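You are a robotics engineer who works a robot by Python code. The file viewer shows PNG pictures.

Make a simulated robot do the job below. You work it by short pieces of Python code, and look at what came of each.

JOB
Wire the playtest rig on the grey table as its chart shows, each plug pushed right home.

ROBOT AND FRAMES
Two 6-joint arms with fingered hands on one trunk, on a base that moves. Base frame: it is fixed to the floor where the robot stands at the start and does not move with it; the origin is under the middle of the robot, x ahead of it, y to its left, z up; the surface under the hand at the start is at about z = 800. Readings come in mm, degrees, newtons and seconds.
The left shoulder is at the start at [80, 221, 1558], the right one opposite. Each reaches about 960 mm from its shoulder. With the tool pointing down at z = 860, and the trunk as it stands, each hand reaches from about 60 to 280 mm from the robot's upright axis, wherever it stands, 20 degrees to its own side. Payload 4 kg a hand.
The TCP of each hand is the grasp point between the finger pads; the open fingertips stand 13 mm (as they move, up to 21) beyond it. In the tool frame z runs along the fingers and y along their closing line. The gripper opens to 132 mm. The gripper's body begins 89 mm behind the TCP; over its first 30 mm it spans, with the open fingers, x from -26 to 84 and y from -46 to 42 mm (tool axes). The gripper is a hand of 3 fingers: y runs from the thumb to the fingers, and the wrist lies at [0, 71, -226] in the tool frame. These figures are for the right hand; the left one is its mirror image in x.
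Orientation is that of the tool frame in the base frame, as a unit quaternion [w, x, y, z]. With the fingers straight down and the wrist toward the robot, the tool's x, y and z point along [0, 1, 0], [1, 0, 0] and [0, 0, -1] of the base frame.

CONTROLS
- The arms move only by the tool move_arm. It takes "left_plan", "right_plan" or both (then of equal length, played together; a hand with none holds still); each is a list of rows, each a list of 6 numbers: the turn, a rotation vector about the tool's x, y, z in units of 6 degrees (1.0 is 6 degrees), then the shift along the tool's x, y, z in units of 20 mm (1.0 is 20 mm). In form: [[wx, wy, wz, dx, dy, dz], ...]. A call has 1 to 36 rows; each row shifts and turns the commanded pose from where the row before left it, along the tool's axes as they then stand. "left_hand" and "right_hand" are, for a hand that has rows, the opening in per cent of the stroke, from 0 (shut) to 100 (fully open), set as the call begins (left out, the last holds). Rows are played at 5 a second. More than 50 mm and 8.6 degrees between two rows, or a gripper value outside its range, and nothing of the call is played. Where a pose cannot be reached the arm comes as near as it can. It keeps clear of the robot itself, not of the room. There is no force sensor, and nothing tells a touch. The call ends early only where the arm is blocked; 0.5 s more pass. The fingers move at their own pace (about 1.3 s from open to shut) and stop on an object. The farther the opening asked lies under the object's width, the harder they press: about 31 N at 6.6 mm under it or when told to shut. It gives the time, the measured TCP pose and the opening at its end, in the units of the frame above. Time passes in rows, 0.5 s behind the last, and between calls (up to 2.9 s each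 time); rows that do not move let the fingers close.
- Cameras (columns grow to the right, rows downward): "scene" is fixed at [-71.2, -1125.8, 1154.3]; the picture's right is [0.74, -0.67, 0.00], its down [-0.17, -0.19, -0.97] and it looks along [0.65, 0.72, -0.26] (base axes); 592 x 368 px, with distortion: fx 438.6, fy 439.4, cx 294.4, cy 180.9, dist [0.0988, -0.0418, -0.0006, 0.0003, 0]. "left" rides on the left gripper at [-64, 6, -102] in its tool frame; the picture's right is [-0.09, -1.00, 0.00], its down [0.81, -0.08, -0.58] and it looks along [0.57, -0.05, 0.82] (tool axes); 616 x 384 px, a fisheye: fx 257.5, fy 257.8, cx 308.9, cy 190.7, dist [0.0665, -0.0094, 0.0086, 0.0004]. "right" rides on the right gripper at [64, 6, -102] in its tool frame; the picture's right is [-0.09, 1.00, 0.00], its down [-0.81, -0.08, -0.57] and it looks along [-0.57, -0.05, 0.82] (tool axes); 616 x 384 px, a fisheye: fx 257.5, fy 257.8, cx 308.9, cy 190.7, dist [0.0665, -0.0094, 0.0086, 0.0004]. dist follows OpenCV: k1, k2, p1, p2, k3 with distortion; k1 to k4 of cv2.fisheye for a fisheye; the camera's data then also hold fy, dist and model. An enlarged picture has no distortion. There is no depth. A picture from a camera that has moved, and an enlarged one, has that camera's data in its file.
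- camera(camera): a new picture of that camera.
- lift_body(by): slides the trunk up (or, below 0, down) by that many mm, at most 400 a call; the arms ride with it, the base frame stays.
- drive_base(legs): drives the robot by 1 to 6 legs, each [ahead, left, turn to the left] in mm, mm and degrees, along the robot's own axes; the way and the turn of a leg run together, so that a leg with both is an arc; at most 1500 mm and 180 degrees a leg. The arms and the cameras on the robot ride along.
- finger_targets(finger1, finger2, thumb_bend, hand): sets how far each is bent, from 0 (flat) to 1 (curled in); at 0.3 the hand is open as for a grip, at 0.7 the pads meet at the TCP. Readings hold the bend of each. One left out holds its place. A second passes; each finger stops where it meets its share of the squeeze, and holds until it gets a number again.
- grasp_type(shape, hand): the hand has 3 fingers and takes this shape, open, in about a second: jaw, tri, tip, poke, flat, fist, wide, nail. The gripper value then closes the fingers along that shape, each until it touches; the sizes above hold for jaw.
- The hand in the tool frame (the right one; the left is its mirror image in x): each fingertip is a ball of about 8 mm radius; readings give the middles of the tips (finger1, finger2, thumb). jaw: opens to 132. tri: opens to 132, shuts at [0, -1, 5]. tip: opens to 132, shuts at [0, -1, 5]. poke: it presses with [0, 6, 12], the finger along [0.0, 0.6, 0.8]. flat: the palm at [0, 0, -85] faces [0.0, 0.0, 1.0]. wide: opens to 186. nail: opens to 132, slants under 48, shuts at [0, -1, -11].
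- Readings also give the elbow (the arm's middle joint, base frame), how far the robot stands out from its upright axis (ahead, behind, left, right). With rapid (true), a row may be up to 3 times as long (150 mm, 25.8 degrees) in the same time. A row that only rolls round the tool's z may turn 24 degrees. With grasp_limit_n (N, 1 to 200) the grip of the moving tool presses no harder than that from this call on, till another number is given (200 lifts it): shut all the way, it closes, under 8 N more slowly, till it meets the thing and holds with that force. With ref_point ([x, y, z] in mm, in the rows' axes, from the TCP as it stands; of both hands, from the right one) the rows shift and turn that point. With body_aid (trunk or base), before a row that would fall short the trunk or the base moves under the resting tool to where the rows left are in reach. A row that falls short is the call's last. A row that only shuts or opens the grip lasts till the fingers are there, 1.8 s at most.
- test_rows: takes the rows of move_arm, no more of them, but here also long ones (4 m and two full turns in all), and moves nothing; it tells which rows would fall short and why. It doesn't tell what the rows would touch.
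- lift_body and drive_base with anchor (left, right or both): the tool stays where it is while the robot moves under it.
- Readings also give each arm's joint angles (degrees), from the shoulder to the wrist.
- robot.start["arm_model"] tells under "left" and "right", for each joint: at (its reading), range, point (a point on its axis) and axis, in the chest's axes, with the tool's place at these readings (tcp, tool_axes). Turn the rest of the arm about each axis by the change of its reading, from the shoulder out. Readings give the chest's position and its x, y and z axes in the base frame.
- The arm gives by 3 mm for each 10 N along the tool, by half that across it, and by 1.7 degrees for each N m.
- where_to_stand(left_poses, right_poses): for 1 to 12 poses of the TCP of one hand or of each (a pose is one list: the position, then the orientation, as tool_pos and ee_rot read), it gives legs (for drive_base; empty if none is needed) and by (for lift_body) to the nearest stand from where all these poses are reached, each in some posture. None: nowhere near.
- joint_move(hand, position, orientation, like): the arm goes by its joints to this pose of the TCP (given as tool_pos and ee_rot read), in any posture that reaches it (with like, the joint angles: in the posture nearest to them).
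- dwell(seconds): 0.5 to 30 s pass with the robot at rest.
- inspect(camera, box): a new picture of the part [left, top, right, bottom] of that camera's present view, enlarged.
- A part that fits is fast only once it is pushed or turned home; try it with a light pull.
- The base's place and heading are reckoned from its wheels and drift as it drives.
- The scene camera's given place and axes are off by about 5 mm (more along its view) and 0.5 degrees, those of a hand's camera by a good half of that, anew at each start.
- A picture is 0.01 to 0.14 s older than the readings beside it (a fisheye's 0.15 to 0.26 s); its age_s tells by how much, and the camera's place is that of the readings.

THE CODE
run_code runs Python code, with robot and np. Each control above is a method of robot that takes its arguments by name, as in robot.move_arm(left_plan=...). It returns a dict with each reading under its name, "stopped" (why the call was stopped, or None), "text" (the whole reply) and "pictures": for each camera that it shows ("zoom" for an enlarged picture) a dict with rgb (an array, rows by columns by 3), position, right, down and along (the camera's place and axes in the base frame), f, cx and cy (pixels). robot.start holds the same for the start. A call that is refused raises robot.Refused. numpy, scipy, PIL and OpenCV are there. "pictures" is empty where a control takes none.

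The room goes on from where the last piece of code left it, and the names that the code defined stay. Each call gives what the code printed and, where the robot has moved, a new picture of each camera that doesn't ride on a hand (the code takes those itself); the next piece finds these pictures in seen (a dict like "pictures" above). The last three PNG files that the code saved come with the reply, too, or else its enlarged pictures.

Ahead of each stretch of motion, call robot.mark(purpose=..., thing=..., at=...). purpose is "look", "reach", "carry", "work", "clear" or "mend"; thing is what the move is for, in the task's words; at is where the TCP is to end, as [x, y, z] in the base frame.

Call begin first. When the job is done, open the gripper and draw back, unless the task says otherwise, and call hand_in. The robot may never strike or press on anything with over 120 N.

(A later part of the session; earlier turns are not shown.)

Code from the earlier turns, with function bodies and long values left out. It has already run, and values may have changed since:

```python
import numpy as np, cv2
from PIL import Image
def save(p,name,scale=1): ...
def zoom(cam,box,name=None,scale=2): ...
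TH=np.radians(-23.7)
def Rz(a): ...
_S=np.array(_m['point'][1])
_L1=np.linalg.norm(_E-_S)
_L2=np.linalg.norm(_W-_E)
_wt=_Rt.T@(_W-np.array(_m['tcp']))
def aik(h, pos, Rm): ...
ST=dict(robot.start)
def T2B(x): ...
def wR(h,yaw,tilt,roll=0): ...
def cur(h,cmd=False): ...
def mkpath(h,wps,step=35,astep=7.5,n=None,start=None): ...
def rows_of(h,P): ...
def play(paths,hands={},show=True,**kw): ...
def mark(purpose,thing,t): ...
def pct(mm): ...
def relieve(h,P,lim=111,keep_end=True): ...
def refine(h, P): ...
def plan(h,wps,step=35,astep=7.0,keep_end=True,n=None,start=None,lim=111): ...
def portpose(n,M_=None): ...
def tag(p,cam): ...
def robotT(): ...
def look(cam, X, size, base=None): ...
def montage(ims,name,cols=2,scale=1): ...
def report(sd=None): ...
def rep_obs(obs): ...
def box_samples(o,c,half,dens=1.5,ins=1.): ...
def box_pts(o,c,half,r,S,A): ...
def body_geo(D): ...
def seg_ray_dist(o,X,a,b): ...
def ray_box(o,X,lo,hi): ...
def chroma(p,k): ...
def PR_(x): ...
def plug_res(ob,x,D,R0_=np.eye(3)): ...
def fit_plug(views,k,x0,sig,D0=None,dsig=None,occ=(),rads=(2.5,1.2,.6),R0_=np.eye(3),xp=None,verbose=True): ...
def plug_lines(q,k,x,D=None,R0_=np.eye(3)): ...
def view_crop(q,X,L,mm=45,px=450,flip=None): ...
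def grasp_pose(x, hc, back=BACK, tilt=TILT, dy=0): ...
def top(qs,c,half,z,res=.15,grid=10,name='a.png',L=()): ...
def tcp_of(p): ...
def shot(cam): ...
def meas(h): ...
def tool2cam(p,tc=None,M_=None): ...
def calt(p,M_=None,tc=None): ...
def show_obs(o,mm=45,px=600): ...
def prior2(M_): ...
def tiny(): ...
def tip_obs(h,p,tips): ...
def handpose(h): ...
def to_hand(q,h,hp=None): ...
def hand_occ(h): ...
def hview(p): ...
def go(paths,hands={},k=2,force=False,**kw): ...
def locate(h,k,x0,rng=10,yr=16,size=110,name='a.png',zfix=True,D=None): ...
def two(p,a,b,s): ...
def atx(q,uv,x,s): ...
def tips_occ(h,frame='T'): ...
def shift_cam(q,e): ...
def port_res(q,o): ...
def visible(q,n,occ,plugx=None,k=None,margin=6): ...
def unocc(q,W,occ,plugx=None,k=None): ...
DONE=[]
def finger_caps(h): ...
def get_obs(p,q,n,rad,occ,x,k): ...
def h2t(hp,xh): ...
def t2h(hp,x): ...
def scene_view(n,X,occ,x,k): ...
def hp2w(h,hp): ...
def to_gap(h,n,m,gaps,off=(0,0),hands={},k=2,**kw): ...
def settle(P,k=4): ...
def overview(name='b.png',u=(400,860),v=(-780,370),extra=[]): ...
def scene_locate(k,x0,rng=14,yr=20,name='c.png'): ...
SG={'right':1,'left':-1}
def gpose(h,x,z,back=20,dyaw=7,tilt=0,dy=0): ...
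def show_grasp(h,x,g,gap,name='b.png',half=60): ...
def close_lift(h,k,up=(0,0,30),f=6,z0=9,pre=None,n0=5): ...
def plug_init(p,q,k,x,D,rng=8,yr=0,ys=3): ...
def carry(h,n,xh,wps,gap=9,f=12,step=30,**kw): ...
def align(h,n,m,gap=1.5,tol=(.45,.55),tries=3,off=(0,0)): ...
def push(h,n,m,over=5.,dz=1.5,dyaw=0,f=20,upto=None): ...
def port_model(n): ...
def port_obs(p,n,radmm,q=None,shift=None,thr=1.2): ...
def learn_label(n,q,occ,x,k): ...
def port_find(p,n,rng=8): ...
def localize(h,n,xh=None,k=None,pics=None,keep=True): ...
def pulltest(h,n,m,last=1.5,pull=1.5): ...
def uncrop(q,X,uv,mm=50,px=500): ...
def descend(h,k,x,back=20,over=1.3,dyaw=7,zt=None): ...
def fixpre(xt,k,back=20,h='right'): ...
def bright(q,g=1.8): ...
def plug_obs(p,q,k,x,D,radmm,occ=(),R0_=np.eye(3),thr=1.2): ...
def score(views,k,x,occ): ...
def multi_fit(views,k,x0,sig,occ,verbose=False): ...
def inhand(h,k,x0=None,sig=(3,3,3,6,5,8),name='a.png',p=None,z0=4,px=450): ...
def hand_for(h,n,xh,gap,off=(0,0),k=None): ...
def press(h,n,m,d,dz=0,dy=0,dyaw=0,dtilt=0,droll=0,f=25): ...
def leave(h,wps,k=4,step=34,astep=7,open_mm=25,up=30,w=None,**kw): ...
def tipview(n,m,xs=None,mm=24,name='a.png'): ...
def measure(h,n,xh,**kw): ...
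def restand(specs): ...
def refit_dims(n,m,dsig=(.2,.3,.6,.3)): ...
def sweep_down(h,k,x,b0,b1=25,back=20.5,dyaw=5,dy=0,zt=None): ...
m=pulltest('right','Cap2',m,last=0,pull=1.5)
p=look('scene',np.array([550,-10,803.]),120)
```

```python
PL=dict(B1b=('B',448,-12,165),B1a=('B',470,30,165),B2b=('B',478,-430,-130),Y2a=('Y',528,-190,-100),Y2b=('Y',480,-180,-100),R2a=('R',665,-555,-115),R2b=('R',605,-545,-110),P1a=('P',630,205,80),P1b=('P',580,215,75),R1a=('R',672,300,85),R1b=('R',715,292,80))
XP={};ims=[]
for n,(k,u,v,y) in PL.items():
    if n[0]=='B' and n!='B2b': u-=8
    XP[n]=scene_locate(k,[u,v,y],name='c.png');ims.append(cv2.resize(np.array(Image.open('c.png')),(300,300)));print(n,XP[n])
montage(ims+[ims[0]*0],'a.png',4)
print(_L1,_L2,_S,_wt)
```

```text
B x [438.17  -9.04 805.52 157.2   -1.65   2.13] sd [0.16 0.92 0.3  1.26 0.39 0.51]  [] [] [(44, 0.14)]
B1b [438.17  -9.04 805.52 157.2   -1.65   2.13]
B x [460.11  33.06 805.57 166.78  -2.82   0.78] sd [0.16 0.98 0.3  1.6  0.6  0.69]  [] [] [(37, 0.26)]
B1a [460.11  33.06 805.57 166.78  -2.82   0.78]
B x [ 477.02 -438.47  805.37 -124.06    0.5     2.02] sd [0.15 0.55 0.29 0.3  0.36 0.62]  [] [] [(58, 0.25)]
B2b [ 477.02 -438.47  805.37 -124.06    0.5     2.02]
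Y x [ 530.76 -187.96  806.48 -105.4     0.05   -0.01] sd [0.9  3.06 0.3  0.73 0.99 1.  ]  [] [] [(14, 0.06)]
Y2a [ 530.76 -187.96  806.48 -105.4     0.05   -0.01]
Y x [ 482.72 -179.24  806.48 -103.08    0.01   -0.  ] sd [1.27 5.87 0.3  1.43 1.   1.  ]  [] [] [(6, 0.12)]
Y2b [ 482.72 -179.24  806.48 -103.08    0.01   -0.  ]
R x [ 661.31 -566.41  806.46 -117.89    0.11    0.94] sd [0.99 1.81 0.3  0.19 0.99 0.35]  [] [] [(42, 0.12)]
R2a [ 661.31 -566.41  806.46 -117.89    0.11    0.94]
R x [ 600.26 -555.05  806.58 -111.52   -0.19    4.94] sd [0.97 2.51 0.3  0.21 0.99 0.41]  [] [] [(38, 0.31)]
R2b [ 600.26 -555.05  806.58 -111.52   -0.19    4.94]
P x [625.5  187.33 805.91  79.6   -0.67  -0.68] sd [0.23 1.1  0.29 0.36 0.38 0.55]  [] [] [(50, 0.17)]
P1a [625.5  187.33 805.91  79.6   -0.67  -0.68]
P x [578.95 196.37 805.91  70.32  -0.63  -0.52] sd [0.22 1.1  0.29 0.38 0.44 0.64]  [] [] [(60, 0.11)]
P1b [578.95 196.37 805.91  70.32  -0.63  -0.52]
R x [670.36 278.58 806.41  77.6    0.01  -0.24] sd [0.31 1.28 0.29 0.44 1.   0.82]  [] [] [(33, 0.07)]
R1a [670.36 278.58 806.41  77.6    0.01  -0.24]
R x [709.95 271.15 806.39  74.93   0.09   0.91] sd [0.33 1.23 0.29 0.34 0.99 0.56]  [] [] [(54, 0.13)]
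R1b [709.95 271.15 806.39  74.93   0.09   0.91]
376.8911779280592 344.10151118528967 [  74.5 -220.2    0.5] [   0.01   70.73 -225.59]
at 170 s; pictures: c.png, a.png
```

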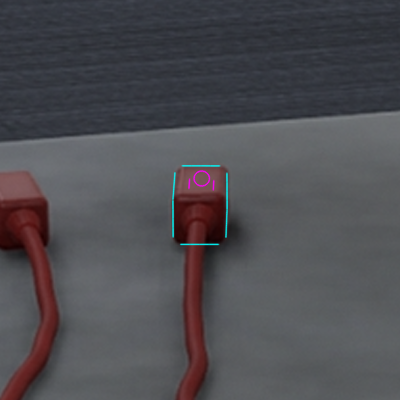

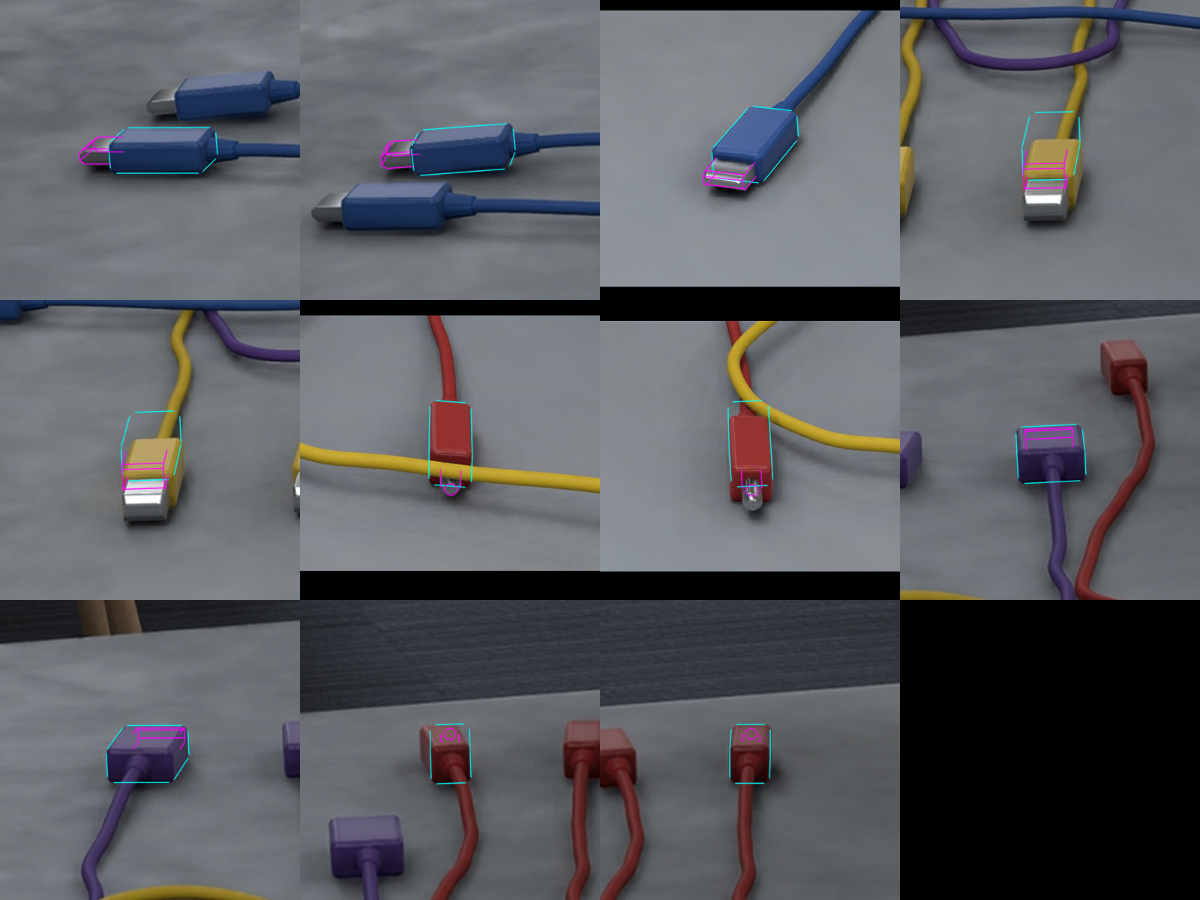

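```python
for n,x0 in dict(Y2a=(525,-208,-104),Y2b=(477,-200,-100)).items(): XP[n]=scene_locate('Y',x0,rng=8,name=None);print(XP[n])
XP['R1a']=scene_locate('R',(671,285,85),rng=6,yr=8,name=None);XP['R2b']=scene_locate('R',(598,-562,-111),rng=6,yr=8,name=None)
def marg_at(st,h,wp,dz=0):
    u,v,a=st;c=T2B(np.array([u,v,0.]));c[2]=1558+dz;C=Rz(a+np.degrees(TH))
    X=T2B(wp[:3]);Rm=wR(h,*wp[3:]);q,mg,d=aik(h,C.T@(X+[0,0,4]-c),C.T@Rm)
    w=C.T@(X+Rm@_wt-c);return q,mg,np.hypot(w[0],w[1]),d
def table(st,dz=0,items=None):
    print('stand',st,dz)
    for h,n in items:
        if n in XP:
            x=XP[n].copy();wp=gpose(h,x,797,19,3)
        else:
            c=portpose(n)[0];wp=np.array([813,c[1],832,SG[h]*5,0,SG[h]*4])
        out=[]
        for z in (0,60):
            q,mg,r,d=marg_at(st,h,wp+[0,0,z,0,0,0],dz);out.append('%4d'%mg)
        print('  ',h[0],n,out,'r %d d %d'%(r,d),np.round(q).astype(int))
R_=[('right',n) for n in 'B1b B1a B2b Y2a Y2b R2a R2b P1a P1b Pow2 Cap1 Cap4 Con1 Rec1 Rec2 Rec3 Rou2'.split()]
L_=[('left',n) for n in 'P1a P1b R1a R1b Mon1 Mon2 Mon3 Pow1 Pow2 Cap1 Cap4'.split()]
table((334,-201,15),0,R_+L_);table((327,-94,23.6),0,R_+L_);tiny()
```

```text
Y x [ 526.75 -210.52  806.46 -106.46   -0.08   -0.31] sd [0.3  1.19 0.29 0.31 0.84 0.58]  [] [] [(51, 0.07)]
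[ 526.75 -210.52  806.46 -106.46   -0.08   -0.31]
Y x [ 479.92 -201.15  806.45 -104.03    0.04   -0.55] sd [0.24 1.17 0.29 0.31 0.81 0.59]  [] [] [(53, 0.06)]
[ 479.92 -201.15  806.45 -104.03    0.04   -0.55]
R x [667.07 279.07 806.43  85.05  -0.27  -0.64] sd [0.27 1.23 0.29 0.36 0.57 0.77]  [] [] [(54, 0.11)]
R x [ 597.36 -562.06  806.48 -111.06    0.47    0.22] sd [0.21 0.47 0.3  0.15 0.52 0.37]  [] [] [(46, 0.09)]
stand (334, -201, 15) 0
   r B1b ['  26', '  26'] r 161 d 568 [ -80   -8   88  -20  -48 -146]
   r B1a ['   8', '   5'] r 215 d 592 [ -74   -1   82   -8  -44 -166]
   r B2b ['  16', '   8'] r 326 d 479 [  53  -40  109   -4 -107   -7]
   r Y2a ['  29', '  21'] r 258 d 521 [-40 -21 100  35 -93  66]
   r Y2b ['  35', '  27'] r 211 d 516 [-53 -23 101  37 -87  74]
   r R2a ['   7', '  -2'] r 542 d 567 [  50   -8   88   -7 -118  -11]
   r R2b ['  10', '   0'] r 489 d 537 [  55  -16   96  -15 -115  -24]
   r P1a [' -64', ' -25'] r 440 d 745 [0 0 0 0 0 0]
   r P1b [' -74', ' -36'] r 435 d 755 [0 0 0 0 0 0]
   r Pow2 [' -51', ' -15'] r 556 d 735 [0 0 0 0 0 0]
   r Cap1 ['  -4', '  12'] r 518 d 684 [ -34   27   49  -25 -102  -45]
   r Cap4 ['  21', '  11'] r 478 d 611 [ -22    9   76  -31 -104  -61]
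   r Con1 ['  24', '  15'] r 474 d 581 [ -12    2   85  -34 -100  -70]
   r Rec1 ['  43', '  34'] r 530 d 555 [ 22  -5  91 -36 -80 -98]
   r Rec2 ['  47', '  39'] r 554 d 561 [  30   -3   90  -35  -76 -105]
   r Rec3 ['  52', '  43'] r 580 d 571 [  37   -1   87  -33  -72 -111]
   r Rou2 ['  47', '  48'] r 657 d 612 [  52    9   76  -29  -62 -124]
   l P1a ['  13', '   3'] r 497 d 588 [   5   -2   83  -21 -112  -36]
   l P1b ['  17', '   8'] r 462 d 560 [   9  -10   90  -28 -107  -48]
   l R1a ['  19', '   7'] r 599 d 641 [  15   11   67  -23 -108  -39]
   l R1b ['  24', '  11'] r 611 d 658 [  11   16   60  -26 -104  -44]
   l Mon1 ['  23', '  44'] r 644 d 663 [   9   21   58  -35  -65 -108]
   l Mon2 ['  31', '  45'] r 609 d 648 [   3   18   64  -35  -70 -104]
   l Mon3 ['  36', '  40'] r 576 d 638 [ -3  15  68 -36 -74 -99]
   l Pow1 ['  40', '  33'] r 529 d 630 [-15  13  70 -36 -82 -91]
   l Pow2 ['  39', '  29'] r 507 d 632 [-21  14  69 -36 -85 -85]
   l Cap1 ['  33', '  24'] r 484 d 644 [-31  16  65 -35 -90 -77]
   l Cap4 ['  -7', '  22'] r 476 d 688 [-46  29  47 -32 -93 -61]
stand (327, -94, 23.6) 0
   r B1b ['  26', '  26'] r 109 d 509 [ -81  -26  102  -28  -48 -133]
   r B1a ['  16', '  12'] r 153 d 524 [ -70  -20   99  -13  -43 -159]
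   r B2b ['  10', '   9'] r 418 d 508 [  97  -26  102  -25 -105  -43]
   r Y2a ['  22', '  14'] r 288 d 485 [  -5  -36  108   25 -101   40]
   r Y2b ['  30', '  24'] r 240 d 478 [-26 -40 109  32 -90  54]
   r R2a ['  12', '   1'] r 625 d 612 [  76    4   76  -18 -113  -29]
   r R2b ['  15', '   5'] r 577 d 583 [  83   -4   84  -25 -109  -43]
   r P1a ['  29', '  36'] r 357 d 649 [-56  13  64 -39 -78 -84]
   r P1b ['  23', '  28'] r 344 d 659 [-63  16  60 -37 -87 -71]
   r Pow2 ['  20', '   8'] r 514 d 647 [ -24   17   64  -27 -106  -49]
   r Cap1 ['  19', '   9'] r 492 d 606 [ -17    7   78  -30 -106  -58]
   r Cap4 ['  26', '  17'] r 482 d 556 [  2  -4  91 -35 -97 -74]
   r Con1 ['  33', '  25'] r 496 d 543 [ 15  -8  94 -36 -90 -85]
   r Rec1 ['  55', '  46'] r 592 d 568 [  52   -2   88  -32  -69 -116]
   r Rec2 ['  49', '  49'] r 621 d 584 [  58    2   84  -30  -65 -122]
   r Rec3 ['  43', '  43'] r 653 d 604 [  63    7   78  -28  -62 -126]
   r Rou2 ['  20', '  33'] r 740 d 667 [  74   22   57  -25  -51 -134]
   l P1a ['   9', '  -1'] r 433 d 600 [ -21    1   79  -11 -117  -18]
   l P1b ['  10', '   0'] r 391 d 569 [ -21   -7   88  -17 -115  -28]
   l R1a ['  15', '   2'] r 528 d 639 [  -8   11   67  -15 -113  -25]
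   l R1b ['  21', '   6'] r 545 d 661 [ -12   17   59  -19 -109  -31]
   l Mon1 ['  18', '  41'] r 583 d 669 [-13  23  56 -37 -72 -97]
   l Mon2 ['  23', '  39'] r 554 d 663 [-19  21  58 -37 -76 -92]
   l Mon3 ['  24', '  35'] r 529 d 662 [-25  21  59 -37 -80 -87]
   l Pow1 ['  17', '  30'] r 498 d 669 [-35  23  56 -36 -85 -78]
   l Pow2 ['   4', '  28'] r 486 d 680 [-41  26  51 -35 -87 -72]
   l Cap1 [' -21', '  23'] r 481 d 703 [-49  34  37 -33 -87 -63]
   l Cap4 [' -79', ' -44'] r 504 d 764 [0 0 0 0 0 0]
at 170 s; pictures: t.png
```

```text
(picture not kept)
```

```python
def dry(h,wps,start=None,**kw):
    P=refine(h,relieve(h,mkpath(h,wps,45,8.2,None,cur(h,True)),111,True))
    if len(P)>37: P=P[np.round(np.linspace(0,len(P)-1,37)).astype(int)]
    r=robot.test_rows(**{h+'_plan':rows_of(h,P)});return r['text'][:600]
for n in ['B1b','B1a','B2b','Y2a','Y2b','R2b']:
    g=gpose('right',XP[n],797,19,3)
    print(n,g,dry('right',[[770,-100,900,g[3]*.1,0,0],g+[0,0,60,0,0,0],g]))
print({k:v for k,v in ST.items() if 'stands' in k or 'out' in k})
```

```text
B1b [455.68 -16.41 797.   160.2    0.     2.3 ] every row is in reach
right fingertips at the last pose, as now bent (base frame): [[411.0, -220.0, 812.0], [391.0, -206.0, 809.0], [420.0, -193.0, 811.0]]
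B1a [478.61  28.72 797.   169.78   0.     2.3 ] every row is in reach
right fingertips at the last pose, as now bent (base frame): [[453.0, -187.0, 812.0], [431.0, -177.0, 809.0], [457.0, -160.0, 812.0]]
B2b [ 487.67 -422.73  797.   -121.06    0.      2.3 ] right hand would fall short: row 20, 21 (row 20: the arm would meet the robot's body; short by 40.0 mm and 8.0 degrees; no clear posture reaches the last pose from here; it does with the base 100.0 mm ahead and 0.0 to the left; it does with the tool turned by [15.0, -2.0, 0.0] degrees about the base axes; with body_aid the robot looks for a place from which the rows are in reach)
right fingertips at the last pose, as now bent (base frame): [[294.0, -591.0, 812.0], [277.0, -608.0, 809.0], [270.0, -578.0, 812.0]]
Y2a [ 532.14 -192.3   797.   -103.46    0.      2.3 ] every row is in reach
right fingertips at the last pose, as now bent (base frame): [[427.0, -392.0, 812.0], [416.0, -414.0, 809.0], [400.0, -387.0, 812.0]]
Y2b [ 484.53 -182.71  797.   -101.03    0.      2.3 ] every row is in reach
right fingertips at the last pose, as now bent (base frame): [[387.0, -364.0, 812.0], [377.0, -386.0, 809.0], [359.0, -360.0, 812.0]]
R2b [ 604.18 -544.33  797.   -108.06    0.      2.3 ] right hand would fall short: row 14, 15, 16 (row 14: the arm would meet the robot's body; short by 34.0 mm and 6.0 degrees; another posture of the arm reaches the last pose; with body_aid the robot looks for a place from which the rows are in reach)
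right fingertips at the last pose, as now bent (base frame): [[353.0, -745.0, 812.0], [340.0, -766.0, 809.0], [326.0, -738.0, 812.0]]
{'stands out': [539.0, 290.0, 334.0, 319.0], "left joints allow a turn about the tool's z of": [80.0, -130.0], "right joints allow a turn about the tool's z of": [230.0, -110.0], 'right hand out of reach, approached as far as the arm can': "row 14 (row 14: the arm would meet the robot's body; short by 33.0 mm and 5.0 degrees)"}
at 170 s; pictures: scene
```

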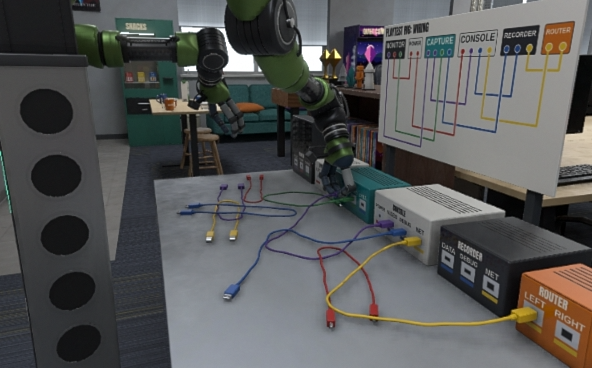

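```python
print(ST['right_fingertips'],hand_occ('right'))
p=look('scene',np.array([815,-94,850.]),70);save(bright(p,1.8),'a.png',2)
```

```text
[[12.1, 12.1, -13.8], [-12.0, 16.0, -9.7], [-0.4, -12.6, -14.0]] [(array([-12.1,  12.1,  13.8]), array([-12.1,  33.1,  23.8]), 8.6), (array([12. , 16. ,  9.7]), array([12. , 37. , 19.7]), 8.6), (array([  0.4, -12.6,  14. ]), array([  0.4, -33.6,  24. ]), 8.6)]
at 170 s; pictures: a.png
```

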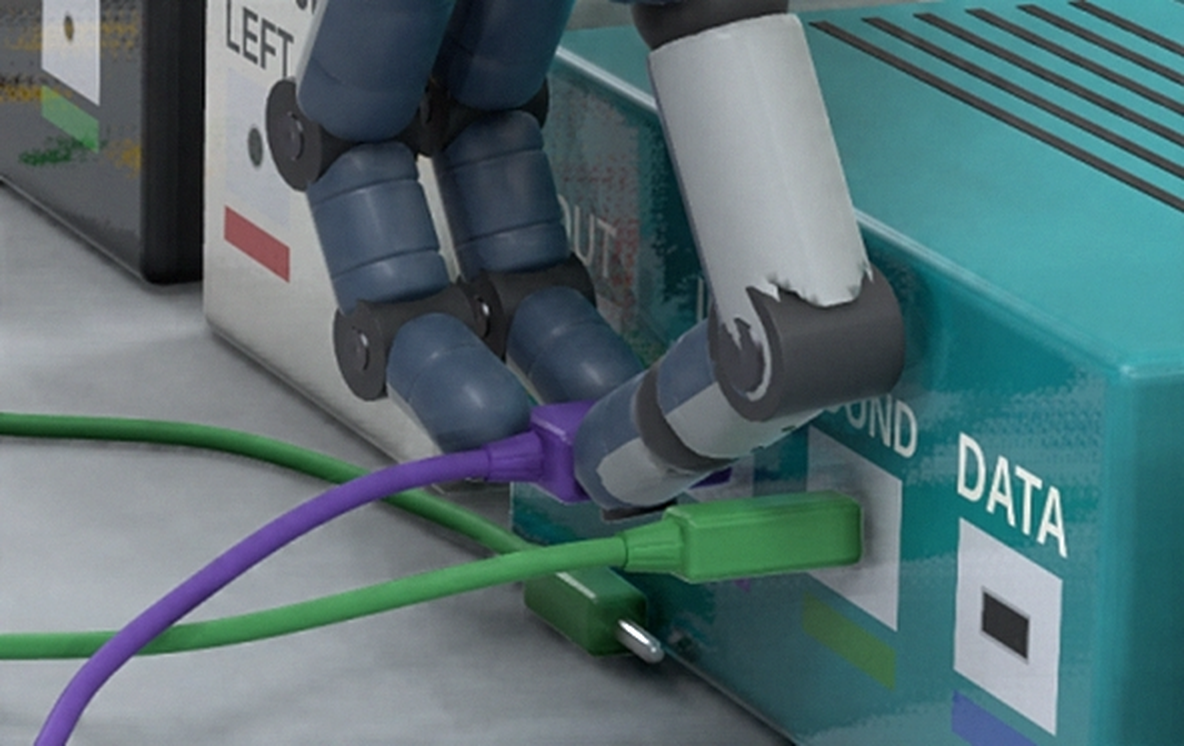

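```python
x=XP['B1a'];g=gpose('right',x,826,19,2.5);g[5]=4.5
mark('clear','purple plug in Capture',cur('right')+[-16,0,40,0,0,0])
wps=[[690,-70,895,55,0,3],[530,0,870,145,0,4],g]
P=plan('right',wps,start=cur('right',True)+[-16,0,40,0,0,0])
def body_pts(h,w):
    X=T2B(w[:3]);Rm=wR(h,*w[3:]);s=1 if h=='right' else -1
    return np.array([X+Rm@np.array(a,float) for a in ([0,0,0],[0,0,-50],[0,0,-100],[s*64,6,-102],[0,20,-170],[0,71,-226])])
def hand_dist(P,h='right'):
    o='left' if h=='right' else 'right';B=body_pts(o,cur(o))
    return [int(np.min(np.linalg.norm(body_pts(h,w)[:,None]-B[None],axis=2))) for w in P]
print(hand_dist(P));print(robot.test_rows(right_plan=rows_of('right',np.vstack([cur('right',True),P])))['text'])
```

```text
right 25 rows; margins [16, 15, 16, 16, 17, 18, 20, 22, 24, 27, 30, 33, 36, 39, 42, 45, 44, 43, 41, 39, 33, 27, 21, 15, 10, 7]
[265, 254, 233, 213, 193, 174, 157, 141, 128, 118, 111, 106, 103, 102, 102, 103, 105, 108, 110, 109, 99, 90, 83, 80, 81, 83]
every row is in reach
right fingertips at the last pose, as now bent (base frame): [[453.0, -187.0, 841.0], [431.0, -177.0, 838.0], [457.0, -159.0, 840.0]]
at 170 s; pictures: scene
```

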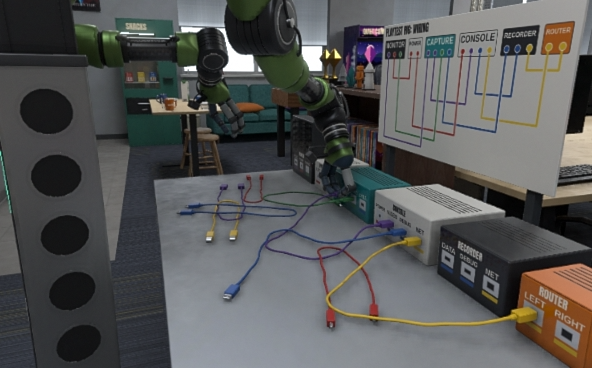

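```python
def leave(h,wps,k=4,step=34,astep=7,open_mm=25,up=30,w=None,other=None,ohand=None,**kw):
    s0=cur(h,True);s1=s0+[-1,0,2.5,0,0,0]
    P=plan(h,[s0+[-6,0,18,0,0,0],s0+[-16,0,up+10,0,0,0]]+list(wps),step=step,astep=astep,start=s1)
    first=(w or open_mm-10)+5.5
    P0=np.array([s0,s0,s0+[0,0,.5,0,0,0],s1,s0+[-3,0,9,0,0,0]])
    i=next(j for j in range(1,len(P)) if P[j,2]>s0[2]+13);P=refine(h,np.vstack([P0[-1],P[i:]]))
    tx=robot.test_rows(**{h+'_plan':rows_of(h,np.vstack([P0,P[1:]]))[:36]})['text']
    if 'short' in tx: print('NOT MOVED',tx);raise SystemExit
    play({h:P0},{h:pct(first)},show=False)
    return go({h:P,**(other or {})},{h:pct(open_mm),**(ohand or {})},k=k,**kw)
PLft=plan('left',[[660,235,985,35,15,0]],n=12,start=cur('left',True))
mark('reach','blue plug',g)
leave('right',wps,open_mm=26,w=19.8,other={'left':PLft})
x,im=locate('right','B',XP['B1a'],6,8);show_grasp('right',x,gpose('right',x,800,19,2.5),26)
```

```text
left 12 rows; margins [23, 24, 24, 23, 23, 23, 22, 21, 21, 20, 19, 19, 19]
right 26 rows; margins [24, 20, 14, 13, 14, 15, 17, 19, 21, 23, 26, 29, 32, 35, 39, 42, 45, 44, 43, 41, 39, 34, 27, 21, 15, 10, 7]
right t=178.4 [477.36  31.9  827.46 169.11   0.19   4.61] gap 24.9 q [ -75.    2.   73.  -10.  -40. -163.] chestz 1558.5
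left t=178.4 [660.39 236.65 983.59  34.81  15.19  -0.48] gap 34.6 q [  5. -10. 110. -42. -96. -76.] chestz 1558.5
B x [460.93  35.58 805.13 161.62  -5.61  -0.28] sd [0.15 0.04 0.2  0.11 0.51 0.38]  [] [] [(62, 0.13)]
at 178 s; pictures: scene, a.png, b.png
```

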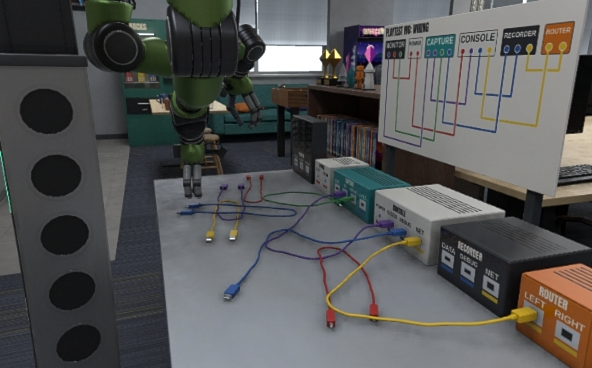

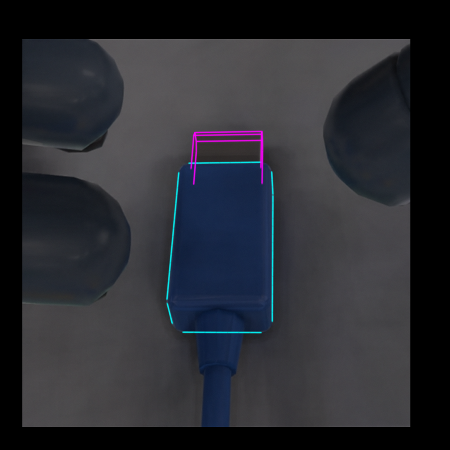

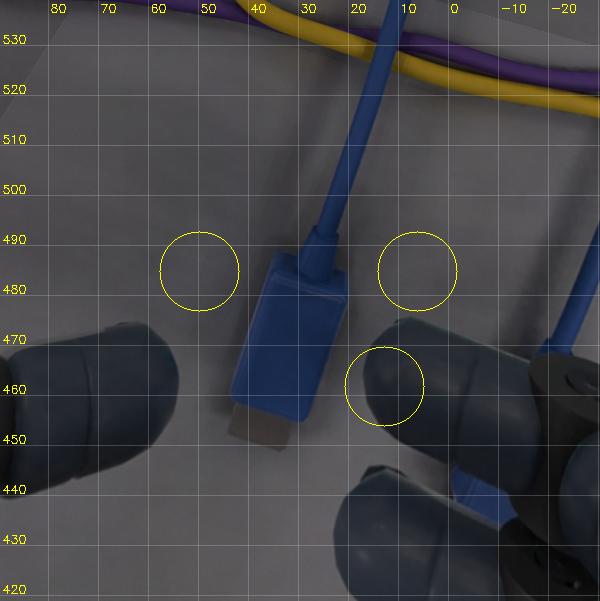

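```python
GROLL=2.3
def gpose(h,x,z,back=20,dyaw=7,tilt=0,dy=0):
    d=Rz(x[3]);c=x[:3]-d[:,0]*back+d[:,1]*dy;return np.array([c[0],c[1],z,x[3]+SG[h]*dyaw,tilt,SG[h]*GROLL])
GROLL=3.8
xt=descend('right','B',x,19,over=1.0,dyaw=4,zt=800.4);GROLL=2.3
print(xt,fixpre(xt,'B',19))
pw=look('right',cur('right')[:3],260);save(bright(pw,1.6),'b.png')
```

```text
right 4 rows; margins [7, 11, 15, 15, 16]
right t=180.1 [480.16  29.18 798.6  166.05  -0.3    3.62] gap 25.9 q [ -75.    3.   66.  -16.  -35. -155.] chestz 1558.6
[62] [19.66 -1.35  7.31 -4.73 -5.99 -3.6 ]
table in hand 2.3643863864735364 [[12.4, 20.4, -11.3], [-12.4, 21.4, -11.2], [-0.4, -21.3, -13.6]]
[19.66 -1.35  7.31 -4.73 -5.99 -3.6 ] None
at 180 s; pictures: scene, c.png, b.png
```

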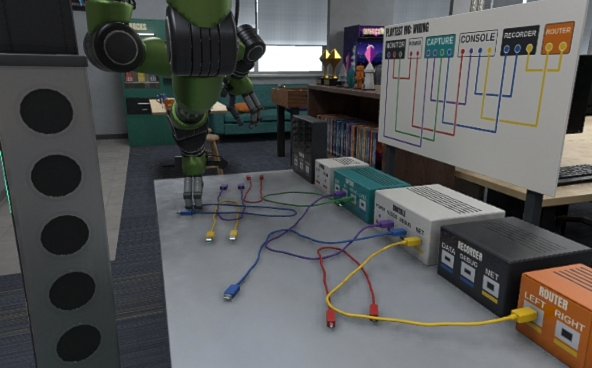

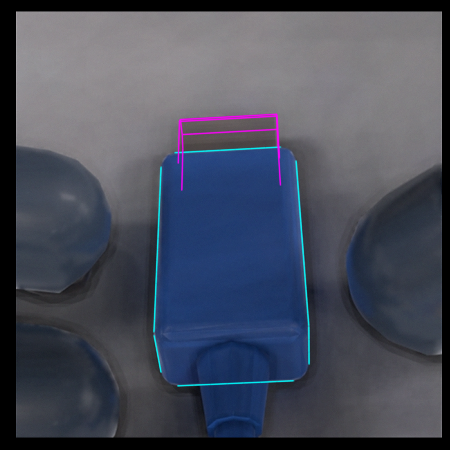

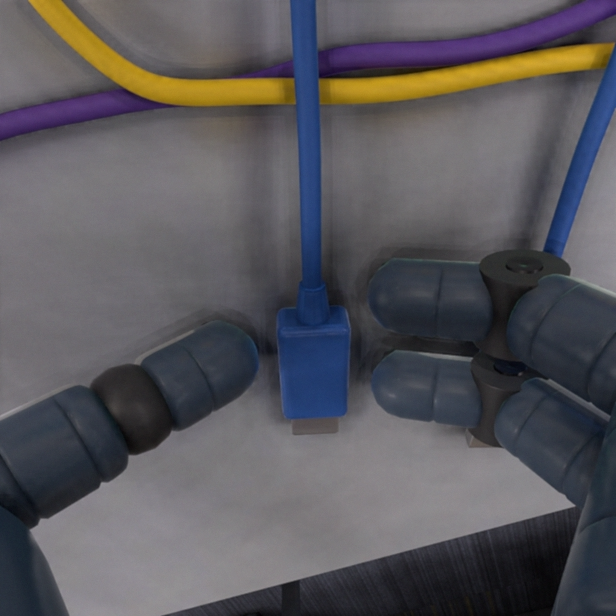

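```python
xh=close_lift('right','B',up=(4,0,32),z0=7.6);print(xh,ST['right_finger_gap'])
```

```text
right t=183.3 [483.04  28.54 828.78 166.08  -0.32   3.82] gap 11.3 q [ -75.    1.   75.  -13.  -41. -159.] chestz 1558.5
[[11.6, 13.6, -10.6], [-12.3, 13.6, -10.7], [-0.1, -14.8, -12.1]]
[37] [ 19.97  -3.43   6.88 -10.32  -5.33  -2.53]
[ 19.97  -3.43   6.88 -10.32  -5.33  -2.53] 11.3
at 183 s; pictures: scene, a.png
```

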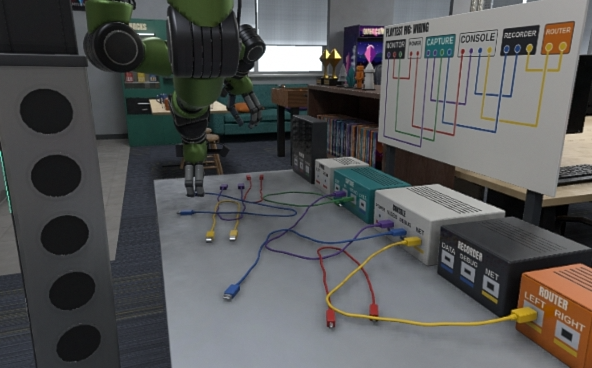

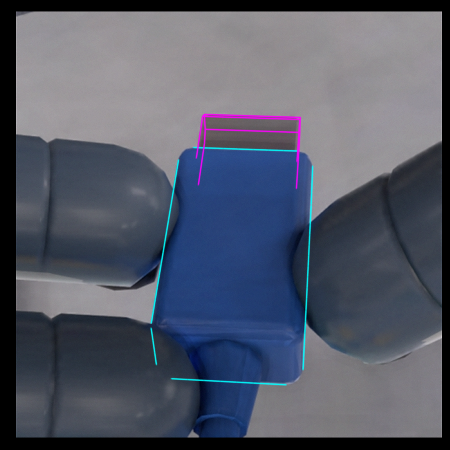

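```python
ANG=np.array([-1.5,0,1.5])
m=carry('right','Cap4',xh,[[530,10,890,135,0,3],[665,-115,905,45,3,3]],gap=11,f=10,k=4)
```

```text
right 28 rows; margins [12, 16, 23, 28, 34, 36, 37, 37, 38, 39, 40, 38, 35, 33, 30, 27, 25, 22, 20, 18, 16, 15, 15, 15, 16, 17, 20, 22, 23]
right t=189.8 [ 794.69 -192.78  828.27    8.7     5.92    2.76] gap 10.6 q [-25.   4.  70. -34. -92. -51.] chestz 1557.3
[25, 24, 24, 23, 21, 21, 20] [ 21.96  -3.21   6.12 -10.16  -1.94  -5.73]
loc [-0.46 -0.54  0.95 -0.01  0.14 -0.03] sd [0.04 0.03 0.06] [('Cap3', 17, 0.28), ('Cap4', 49, 0.19), ('Cap1', 38, 0.09), ('Cap3', 39, 0.18), ('Cap4', 48, 0.2), ('Con2', 35, 0.15)]
label points 50
B x [ 815.27 -193.69  837.78   -1.51    2.15   -0.68] sd [0.29 0.04 0.22 0.2  0.75 0.86]  [] [] [(28, 0.31)]
tip-port (hand cam only) [-9.37 -4.26 -2.02] [-1.72  2.94 -2.21]  both [-9.56 -4.18 -2.01] [-1.51  2.15 -0.68] FRONT GAP 18.55
in hand [ 21.53  -3.11   6.57 -10.06  -3.06  -4.43] gap 10.6 hand [8.66 5.79 2.78]
at 190 s; pictures: scene, a.png
```

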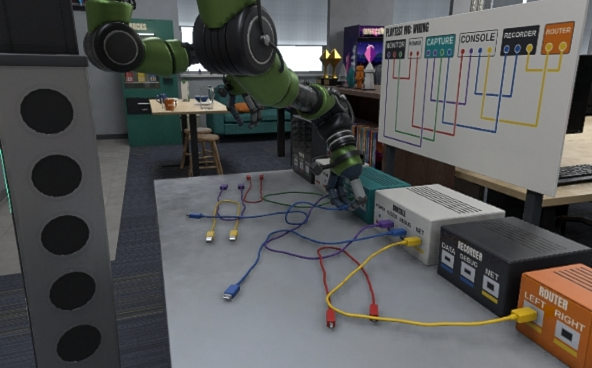

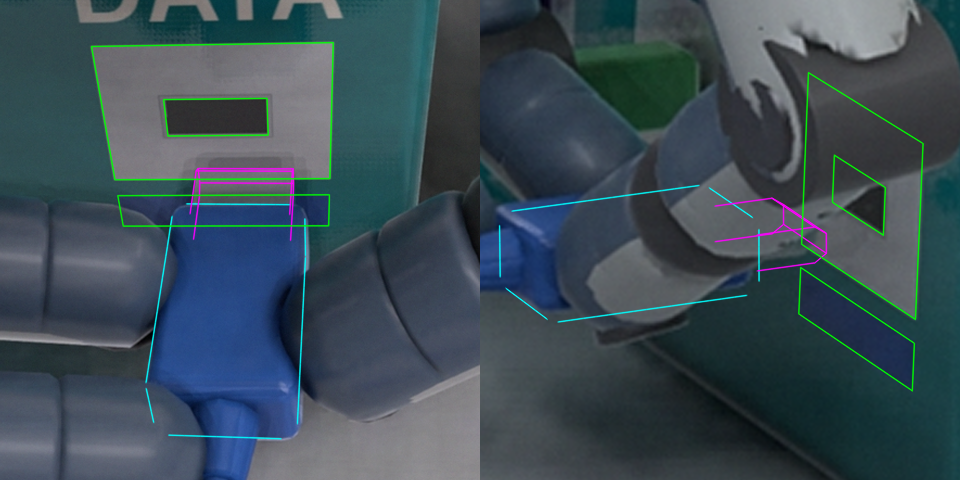

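```python
ANG=np.array([-1.5,0,0.]); m,ok=align('right','Cap4',m,tol=(.6,.9),tries=2); print(ok,cur('right'))
```

```text
right t=191.1 [ 801.9  -188.49  832.26    8.53    3.86    3.88] gap 10.6 q [-24.   6.  68. -32. -92. -54.] chestz 1557.3
loc [-0.17 -0.33  0.   -0.02  0.09  0.01] sd [0.04 0.02 0.04] [('Cap3', 21, 0.2), ('Cap4', 82, 0.08), ('Cap1', 37, 0.09), ('Cap3', 25, 0.15), ('Cap4', 74, 0.16), ('Con2', 39, 0.12)]
B x [ 822.19 -189.55  840.78   -1.32   -1.32   -1.56] sd [0.07 0.04 0.08 0.1  0.2  0.31]  [] [] [(33, 0.15), (10, 0.22)]
tip-port (hand cam only) [-2.83 -0.01  0.54] [-1.21 -1.74 -1.14]  both [-2.63 -0.03  0.44] [-1.32 -1.32 -1.56] FRONT GAP 11.63
in hand [20.67 -3.17  7.4  -9.95 -4.37 -6.03] gap 10.6 hand [8.53 3.77 3.87]
True [ 801.9  -188.49  832.26    8.53    3.86    3.88]
at 191 s; pictures: scene, a.png
```

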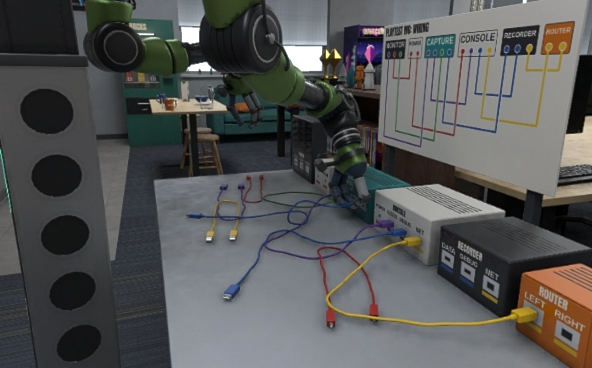

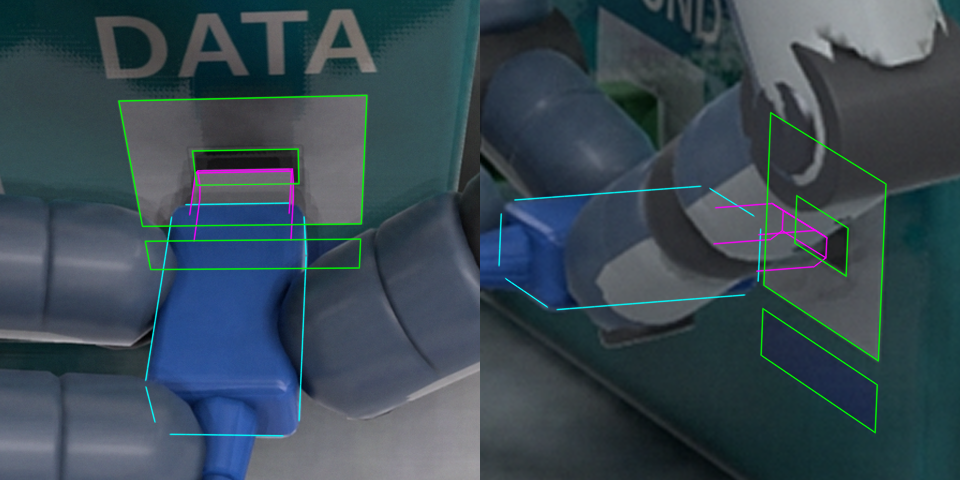

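```python
m=push('right','Cap4',m,over=7.5,dz=1.2,dyaw=-1,f=18)
```

```text
right t=193.2 [ 813.6  -187.14  831.9     7.79    3.32    4.02] gap 9.7 q [-22.   9.  65. -32. -91. -54.] chestz 1559.3
loc [ 0.26 -1.56 -0.45  0.04 -0.09  0.01] sd [0.04 0.01 0.04] [('Cap4', 64, 0.08), ('Cap1', 48, 0.12), ('Cap3', 12, 0.12), ('Cap4', 54, 0.16), ('Con1', 28, 0.16), ('Con2', 39, 0.13)]
B x [ 833.7  -189.51  839.9    -2.51   -1.85   -2.93] sd [0.06 0.04 0.07 0.11 0.18 0.33]  [] [] [(29, 0.12), (11, 0.19)]
tip-port (hand cam only) [ 8.83 -0.2  -0.49] [-2.48 -1.93 -2.89]  both [ 8.88 -0.2  -0.52] [-2.51 -1.85 -2.93] FRONT GAP 0.11
in hand [ 20.02  -2.9    7.5  -10.45  -4.48  -7.53] gap 9.7 hand [7.81 3.42 4.05]
>>> gap with the plug on the port axis 0.31 [-2.44 -2.21 -2.55]
deflection [-6.97  0.11 -1.67  0.28 -0.35  0.18]
at 193 s; pictures: scene, a.png
```

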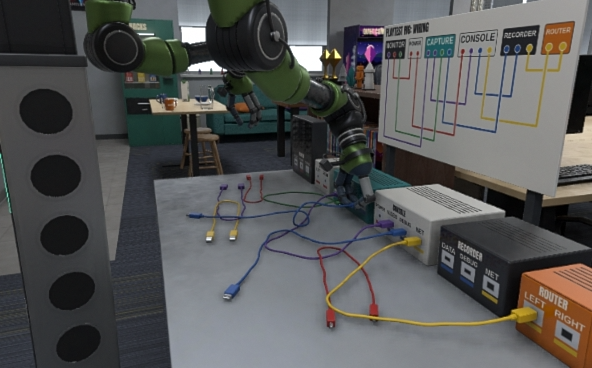

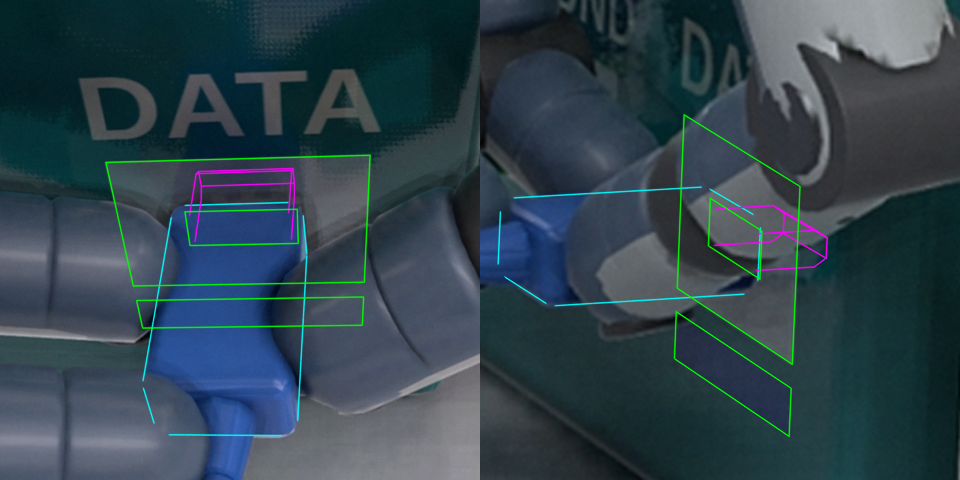

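```python
m=press('right','Cap4',m,1.8,dyaw=.7,f=20)
```

```text
right t=194.3 [ 815.07 -189.18  830.67    8.54    3.54    4.13] gap 9.7 q [-22.   8.  65. -32. -91. -55.] chestz 1559.2
loc [-0.96 -0.18  0.8  -0.05 -0.06  0.05] sd [0.04 0.01 0.04] [('Cap4', 64, 0.11), ('Cap1', 54, 0.09), ('Cap3', 10, 0.08), ('Cap4', 58, 0.15), ('Con1', 34, 0.06), ('Con2', 27, 0.08)]
B x [ 833.97 -189.63  839.83   -1.16   -2.07   -3.09] sd [0.06 0.03 0.07 0.1  0.17 0.29]  [] [] [(34, 0.17), (15, 0.12)]
tip-port (hand cam only) [ 9.09 -0.11 -0.59] [-1.15 -2.17 -3.01]  both [ 9.15 -0.1  -0.63] [-1.16 -2.07 -3.09] FRONT GAP -0.16
in hand [20.09 -2.63  7.33 -9.91 -4.92 -7.73] gap 9.7 hand [8.59 3.6  4.07]
>>> gap with the plug on the port axis 0.14 [-0.91 -2.54 -2.61]
deflection [-8.52 -0.56 -1.65  0.37 -0.18  0.2 ]
at 194 s; pictures: scene, a.png
```

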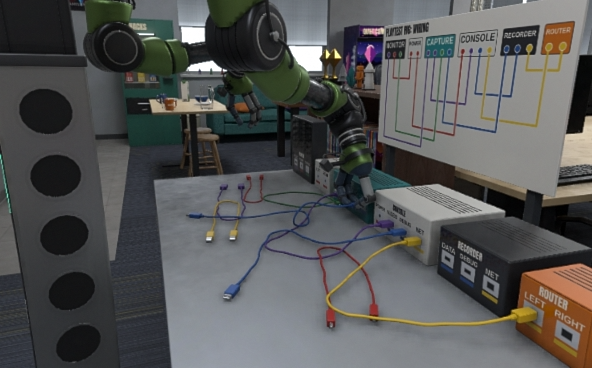

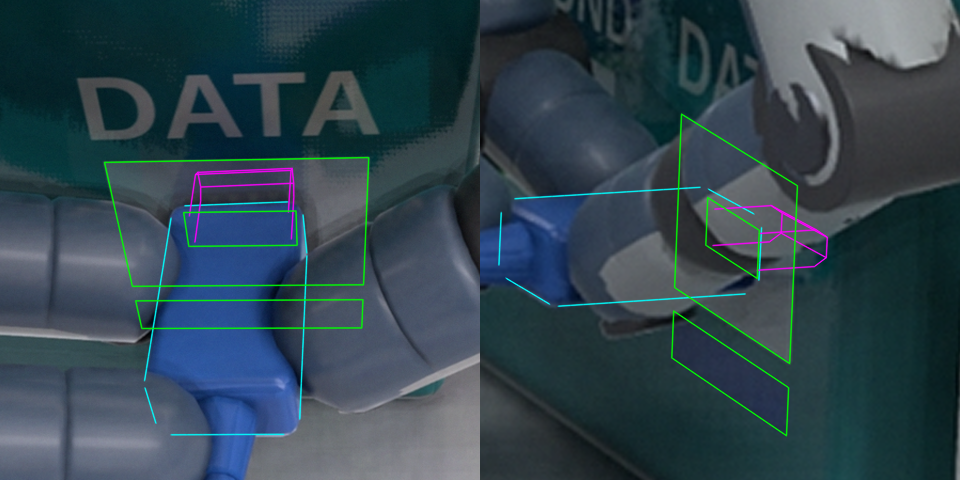

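```python
m=pulltest('right','Cap4',m,last=0,pull=1.5)
ps=overview()
p=tag(zoom('scene',[230,195,470,345]),'scene');save(bright(p,1.3),'c.png',2)
```

```text
right t=195.8 [ 813.7  -188.41  831.92    8.39    3.99    4.29] gap 10.0 q [-23.   8.  67. -32. -91. -54.] chestz 1557.8
loc [-0.22 -0.93 -1.12  0.05 -0.13  0.02] sd [0.04 0.02 0.04] [('Cap4', 60, 0.09), ('Cap1', 44, 0.1), ('Cap3', 13, 0.15), ('Cap4', 59, 0.2), ('Con1', 28, 0.19), ('Con2', 35, 0.13)]
B x [ 834.05 -189.66  839.71   -0.42   -0.77   -2.85] sd [0.07 0.03 0.09 0.1  0.2  0.31]  [] [] [(27, 0.24), (14, 0.24)]
tip-port (hand cam only) [ 9.2  -0.02 -0.49] [-0.41 -0.76 -2.99]  both [ 9.23 -0.01 -0.54] [-0.42 -0.77 -2.85] FRONT GAP -0.24
in hand [20.89 -2.65  7.67 -8.9  -4.18 -7.75] gap 10.0 hand [8.42 4.12 4.31]
>>> gap with the plug on the port axis 0.18 [-0.19 -1.39 -2.46]
deflection [ 0.88  0.03 -0.67  0.19  0.35  0.44]
at 196 s; pictures: scene, a.png, b.png, c.png
```

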